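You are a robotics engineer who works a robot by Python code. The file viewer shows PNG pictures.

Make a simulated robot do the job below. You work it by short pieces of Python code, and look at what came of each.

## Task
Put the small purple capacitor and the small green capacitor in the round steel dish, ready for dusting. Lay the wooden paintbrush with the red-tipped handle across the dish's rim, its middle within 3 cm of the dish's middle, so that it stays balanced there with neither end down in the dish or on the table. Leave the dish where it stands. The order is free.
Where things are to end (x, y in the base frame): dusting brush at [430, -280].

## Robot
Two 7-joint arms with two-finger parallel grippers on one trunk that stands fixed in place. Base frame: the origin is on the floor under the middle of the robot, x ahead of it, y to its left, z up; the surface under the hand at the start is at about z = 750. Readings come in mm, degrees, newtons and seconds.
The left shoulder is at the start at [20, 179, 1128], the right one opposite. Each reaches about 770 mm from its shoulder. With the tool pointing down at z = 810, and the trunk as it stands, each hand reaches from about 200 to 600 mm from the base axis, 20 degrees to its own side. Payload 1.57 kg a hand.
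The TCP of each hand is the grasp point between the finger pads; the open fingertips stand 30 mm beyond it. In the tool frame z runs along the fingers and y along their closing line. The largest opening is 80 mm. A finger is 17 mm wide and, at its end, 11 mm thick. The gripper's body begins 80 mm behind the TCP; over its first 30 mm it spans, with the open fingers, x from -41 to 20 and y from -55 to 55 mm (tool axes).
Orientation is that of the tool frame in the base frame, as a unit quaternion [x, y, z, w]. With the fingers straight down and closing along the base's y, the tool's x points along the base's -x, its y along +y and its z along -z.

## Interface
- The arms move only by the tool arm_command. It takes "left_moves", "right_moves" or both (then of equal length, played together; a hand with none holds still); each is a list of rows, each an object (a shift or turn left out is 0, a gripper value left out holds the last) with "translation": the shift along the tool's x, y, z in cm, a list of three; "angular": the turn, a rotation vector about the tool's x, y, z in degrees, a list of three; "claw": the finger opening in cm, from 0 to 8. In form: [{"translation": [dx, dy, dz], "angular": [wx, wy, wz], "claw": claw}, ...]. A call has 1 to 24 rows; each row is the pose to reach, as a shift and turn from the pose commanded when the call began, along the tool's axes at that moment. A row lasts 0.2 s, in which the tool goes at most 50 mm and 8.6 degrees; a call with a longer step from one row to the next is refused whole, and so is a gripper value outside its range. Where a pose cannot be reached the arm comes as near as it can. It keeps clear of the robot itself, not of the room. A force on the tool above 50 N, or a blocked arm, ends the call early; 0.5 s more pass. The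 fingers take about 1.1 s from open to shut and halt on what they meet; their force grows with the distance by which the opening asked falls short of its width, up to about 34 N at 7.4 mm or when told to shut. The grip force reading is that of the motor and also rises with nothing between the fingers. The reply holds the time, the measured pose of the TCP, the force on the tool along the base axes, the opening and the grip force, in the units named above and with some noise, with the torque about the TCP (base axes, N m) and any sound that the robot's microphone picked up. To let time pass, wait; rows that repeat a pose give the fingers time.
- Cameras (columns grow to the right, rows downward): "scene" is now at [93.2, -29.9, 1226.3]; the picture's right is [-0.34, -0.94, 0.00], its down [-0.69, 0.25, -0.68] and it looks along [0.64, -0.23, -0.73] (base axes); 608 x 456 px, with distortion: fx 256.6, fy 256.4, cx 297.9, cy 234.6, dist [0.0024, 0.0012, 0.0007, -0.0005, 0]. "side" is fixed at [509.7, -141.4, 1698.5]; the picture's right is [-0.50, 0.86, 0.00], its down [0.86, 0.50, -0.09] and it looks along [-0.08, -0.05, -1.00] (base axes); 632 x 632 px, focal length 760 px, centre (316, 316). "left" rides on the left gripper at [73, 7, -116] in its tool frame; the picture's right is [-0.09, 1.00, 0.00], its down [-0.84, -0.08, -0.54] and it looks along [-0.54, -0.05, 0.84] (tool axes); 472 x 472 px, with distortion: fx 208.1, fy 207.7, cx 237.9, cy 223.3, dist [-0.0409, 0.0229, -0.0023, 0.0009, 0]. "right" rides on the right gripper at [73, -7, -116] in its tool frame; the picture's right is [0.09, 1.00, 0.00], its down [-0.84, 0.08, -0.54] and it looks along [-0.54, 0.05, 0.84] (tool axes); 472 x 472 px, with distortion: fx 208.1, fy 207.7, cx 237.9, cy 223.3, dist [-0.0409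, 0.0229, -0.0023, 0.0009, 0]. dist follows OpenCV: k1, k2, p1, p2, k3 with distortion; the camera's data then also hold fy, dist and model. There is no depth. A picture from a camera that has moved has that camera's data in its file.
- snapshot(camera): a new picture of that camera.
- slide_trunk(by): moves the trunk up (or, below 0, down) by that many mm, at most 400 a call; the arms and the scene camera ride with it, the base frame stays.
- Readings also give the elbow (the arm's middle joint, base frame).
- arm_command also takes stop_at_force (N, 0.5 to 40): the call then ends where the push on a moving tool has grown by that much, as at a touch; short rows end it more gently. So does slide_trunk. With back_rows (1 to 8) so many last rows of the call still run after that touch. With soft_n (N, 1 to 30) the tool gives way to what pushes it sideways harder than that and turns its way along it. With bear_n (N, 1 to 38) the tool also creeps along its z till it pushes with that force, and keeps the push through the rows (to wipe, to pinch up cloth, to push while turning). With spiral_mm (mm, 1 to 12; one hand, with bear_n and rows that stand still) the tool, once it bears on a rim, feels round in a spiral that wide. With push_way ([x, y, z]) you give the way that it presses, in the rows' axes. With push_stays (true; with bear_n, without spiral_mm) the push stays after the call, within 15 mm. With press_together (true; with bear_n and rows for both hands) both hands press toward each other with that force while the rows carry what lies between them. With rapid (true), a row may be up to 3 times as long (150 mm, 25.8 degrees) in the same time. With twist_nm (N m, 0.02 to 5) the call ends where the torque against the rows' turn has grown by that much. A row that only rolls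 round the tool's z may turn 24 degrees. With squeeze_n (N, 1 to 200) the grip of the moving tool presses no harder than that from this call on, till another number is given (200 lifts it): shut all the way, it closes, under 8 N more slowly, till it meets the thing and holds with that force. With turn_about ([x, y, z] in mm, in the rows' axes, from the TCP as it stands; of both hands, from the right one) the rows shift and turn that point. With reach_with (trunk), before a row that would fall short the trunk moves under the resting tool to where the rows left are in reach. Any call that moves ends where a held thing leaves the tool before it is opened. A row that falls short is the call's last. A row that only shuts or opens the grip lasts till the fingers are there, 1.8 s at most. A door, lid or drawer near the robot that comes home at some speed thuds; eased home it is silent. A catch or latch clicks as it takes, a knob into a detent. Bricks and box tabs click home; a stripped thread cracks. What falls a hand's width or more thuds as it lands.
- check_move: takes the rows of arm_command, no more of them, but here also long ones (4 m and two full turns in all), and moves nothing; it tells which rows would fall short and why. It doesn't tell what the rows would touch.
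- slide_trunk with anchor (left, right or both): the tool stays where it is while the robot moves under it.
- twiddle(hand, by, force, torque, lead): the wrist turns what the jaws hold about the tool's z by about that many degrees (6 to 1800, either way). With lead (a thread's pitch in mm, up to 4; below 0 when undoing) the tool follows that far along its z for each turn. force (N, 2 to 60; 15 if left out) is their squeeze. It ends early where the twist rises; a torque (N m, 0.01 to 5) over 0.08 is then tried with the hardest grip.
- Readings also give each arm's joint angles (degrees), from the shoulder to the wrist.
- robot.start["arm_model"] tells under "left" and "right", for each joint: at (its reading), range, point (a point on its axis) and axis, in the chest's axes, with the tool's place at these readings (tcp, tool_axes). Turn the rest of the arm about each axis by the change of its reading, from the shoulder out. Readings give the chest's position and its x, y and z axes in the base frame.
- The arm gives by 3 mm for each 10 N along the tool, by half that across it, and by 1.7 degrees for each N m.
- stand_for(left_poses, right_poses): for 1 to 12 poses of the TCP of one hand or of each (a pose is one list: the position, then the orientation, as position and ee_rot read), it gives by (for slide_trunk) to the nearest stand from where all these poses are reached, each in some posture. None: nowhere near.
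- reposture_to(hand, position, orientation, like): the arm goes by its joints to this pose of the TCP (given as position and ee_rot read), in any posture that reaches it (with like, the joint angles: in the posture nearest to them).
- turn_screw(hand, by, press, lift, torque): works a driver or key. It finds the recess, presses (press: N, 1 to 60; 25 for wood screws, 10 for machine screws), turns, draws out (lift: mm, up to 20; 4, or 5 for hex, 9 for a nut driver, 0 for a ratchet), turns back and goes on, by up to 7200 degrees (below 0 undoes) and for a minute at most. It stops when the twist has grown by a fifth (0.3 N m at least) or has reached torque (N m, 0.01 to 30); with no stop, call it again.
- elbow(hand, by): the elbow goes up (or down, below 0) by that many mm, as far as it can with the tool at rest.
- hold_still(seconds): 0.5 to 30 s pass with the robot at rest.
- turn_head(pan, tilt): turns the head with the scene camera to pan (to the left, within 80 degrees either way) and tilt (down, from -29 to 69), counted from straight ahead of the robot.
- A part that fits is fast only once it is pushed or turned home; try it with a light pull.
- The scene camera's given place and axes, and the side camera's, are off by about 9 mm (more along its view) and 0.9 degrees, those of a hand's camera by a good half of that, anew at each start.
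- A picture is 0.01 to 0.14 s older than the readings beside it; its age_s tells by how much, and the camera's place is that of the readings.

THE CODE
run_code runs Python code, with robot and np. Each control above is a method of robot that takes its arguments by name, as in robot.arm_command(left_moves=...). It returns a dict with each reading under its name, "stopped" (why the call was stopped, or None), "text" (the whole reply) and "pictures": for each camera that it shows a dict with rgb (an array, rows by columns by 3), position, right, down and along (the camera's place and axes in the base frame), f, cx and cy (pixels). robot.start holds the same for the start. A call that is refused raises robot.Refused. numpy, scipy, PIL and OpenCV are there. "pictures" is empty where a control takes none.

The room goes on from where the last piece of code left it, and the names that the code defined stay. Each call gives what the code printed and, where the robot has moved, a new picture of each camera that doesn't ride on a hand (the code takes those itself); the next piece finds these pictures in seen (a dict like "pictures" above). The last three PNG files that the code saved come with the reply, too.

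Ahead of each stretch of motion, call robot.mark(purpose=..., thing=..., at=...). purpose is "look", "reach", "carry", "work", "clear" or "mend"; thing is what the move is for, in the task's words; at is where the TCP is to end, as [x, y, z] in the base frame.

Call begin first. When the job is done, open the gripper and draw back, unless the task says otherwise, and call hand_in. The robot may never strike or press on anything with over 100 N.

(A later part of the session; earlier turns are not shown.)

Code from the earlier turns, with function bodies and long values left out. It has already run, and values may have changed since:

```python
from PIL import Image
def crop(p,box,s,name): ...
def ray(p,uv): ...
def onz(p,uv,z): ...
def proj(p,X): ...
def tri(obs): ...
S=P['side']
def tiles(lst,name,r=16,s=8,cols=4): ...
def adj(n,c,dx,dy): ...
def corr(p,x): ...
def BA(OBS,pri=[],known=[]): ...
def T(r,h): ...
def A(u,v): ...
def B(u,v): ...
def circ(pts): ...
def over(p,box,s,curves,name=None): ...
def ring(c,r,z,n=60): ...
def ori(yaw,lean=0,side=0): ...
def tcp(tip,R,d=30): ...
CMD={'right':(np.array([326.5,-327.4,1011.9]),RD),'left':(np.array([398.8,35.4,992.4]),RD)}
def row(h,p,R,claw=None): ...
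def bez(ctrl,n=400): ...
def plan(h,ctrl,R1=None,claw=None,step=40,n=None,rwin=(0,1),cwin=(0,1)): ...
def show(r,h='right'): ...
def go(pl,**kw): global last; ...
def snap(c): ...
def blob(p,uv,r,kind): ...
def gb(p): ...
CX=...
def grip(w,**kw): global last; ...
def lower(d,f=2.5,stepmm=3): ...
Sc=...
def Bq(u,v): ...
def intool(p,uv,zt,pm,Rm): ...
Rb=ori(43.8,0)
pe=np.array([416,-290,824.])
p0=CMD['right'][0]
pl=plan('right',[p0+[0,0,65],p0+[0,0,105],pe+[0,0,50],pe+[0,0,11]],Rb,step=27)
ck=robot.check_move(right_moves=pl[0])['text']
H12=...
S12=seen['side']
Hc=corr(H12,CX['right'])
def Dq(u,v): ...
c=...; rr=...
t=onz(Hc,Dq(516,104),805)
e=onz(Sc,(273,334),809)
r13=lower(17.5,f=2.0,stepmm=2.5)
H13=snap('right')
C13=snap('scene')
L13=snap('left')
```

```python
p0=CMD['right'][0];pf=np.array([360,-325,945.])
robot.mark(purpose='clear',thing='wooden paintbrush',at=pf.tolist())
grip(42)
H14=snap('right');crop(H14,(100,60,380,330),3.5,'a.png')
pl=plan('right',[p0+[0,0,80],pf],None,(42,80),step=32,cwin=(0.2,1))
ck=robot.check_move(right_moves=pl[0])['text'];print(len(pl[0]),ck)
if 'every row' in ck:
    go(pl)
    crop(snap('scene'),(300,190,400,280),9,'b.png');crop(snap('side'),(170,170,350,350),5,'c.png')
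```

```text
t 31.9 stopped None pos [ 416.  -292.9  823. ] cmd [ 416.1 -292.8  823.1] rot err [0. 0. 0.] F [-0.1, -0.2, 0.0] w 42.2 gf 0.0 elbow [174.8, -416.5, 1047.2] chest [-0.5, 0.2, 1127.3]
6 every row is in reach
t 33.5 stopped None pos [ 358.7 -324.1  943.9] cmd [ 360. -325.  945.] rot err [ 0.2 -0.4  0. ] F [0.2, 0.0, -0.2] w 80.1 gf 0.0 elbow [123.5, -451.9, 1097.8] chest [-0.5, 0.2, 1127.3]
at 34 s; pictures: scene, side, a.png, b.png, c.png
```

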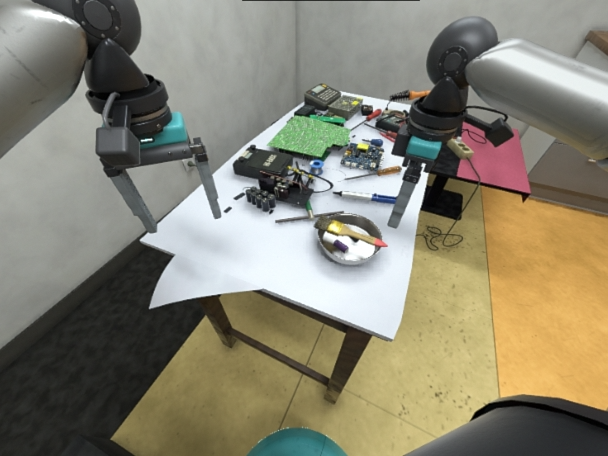

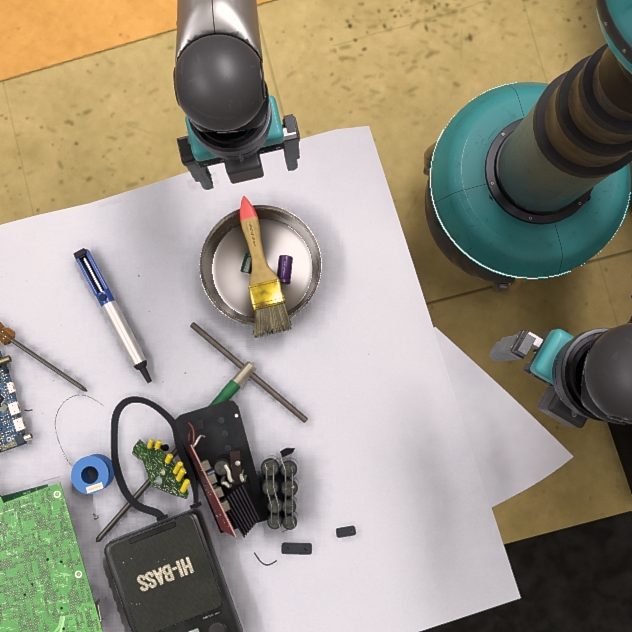

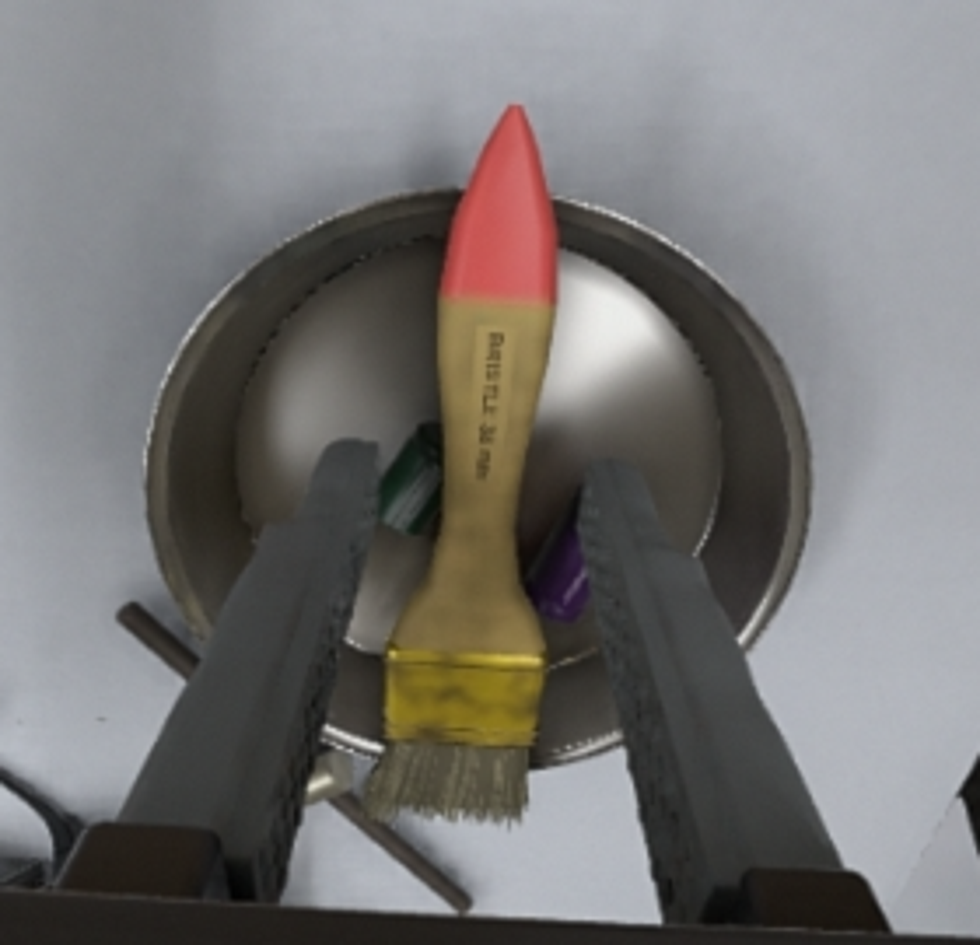

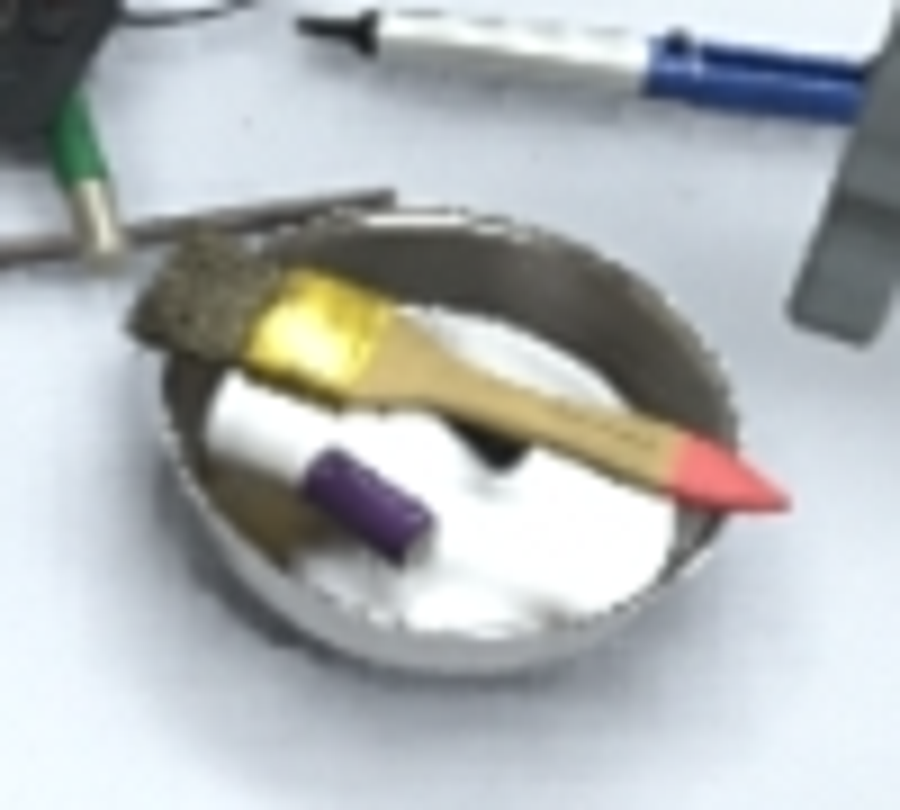

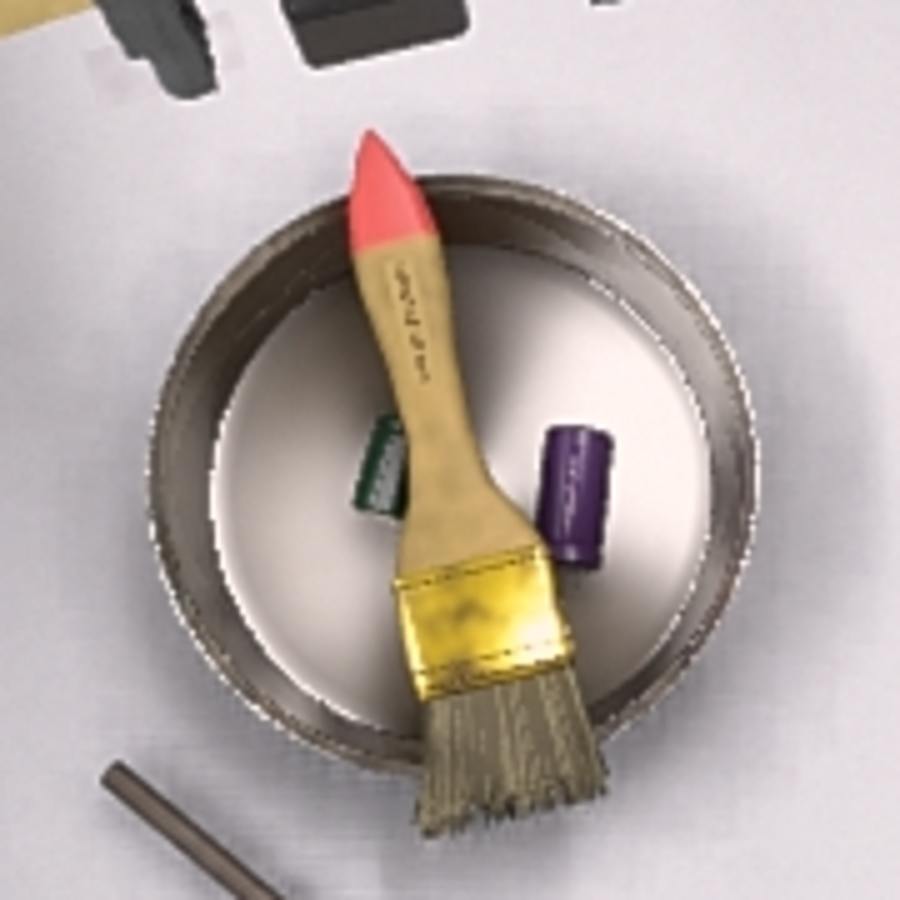

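```python
Sf=snap('side')
def E(u,v): return (170+(u+.5)/5-.5,170+(v+.5)/5-.5)
m=(onz(Sc,E(370,129),797)+onz(Sc,E(514,817),797))/2
c,rr=circ([onz(Sc,E(*q),793) for q in [(453,174),(148,475),(759,475),(237,690),(670,690),(237,260),(670,260)]])
print(m,c,rr,np.linalg.norm(m[:2]-c),np.linalg.norm(m[:2]-[430,-280]))
Image.fromarray(np.hstack([S['rgb'],Sf['rgb']]).astype('uint8')).save('a.png')
```

```text
[ 424.1 -281.3  797. ] [ 422.9 -279. ] 74.35491993138173 2.5976243464874695 6.0358937209186845
at 34 s; pictures: a.png
```

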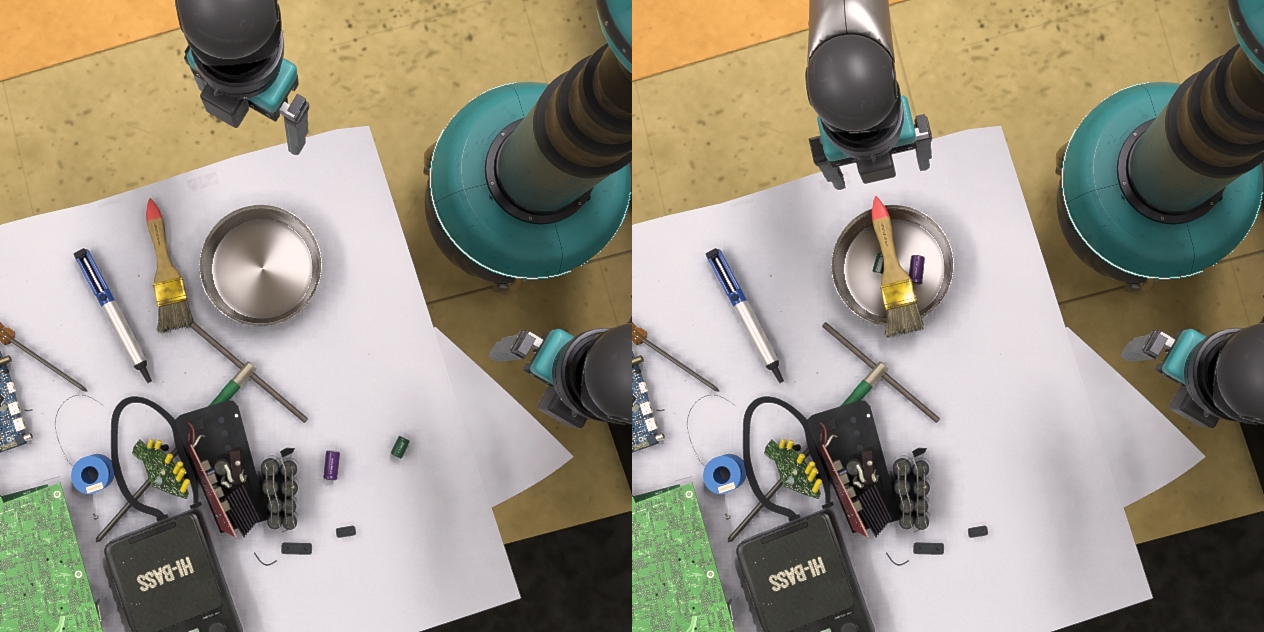

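Request:
hand_in()

```text
Handed in.
```

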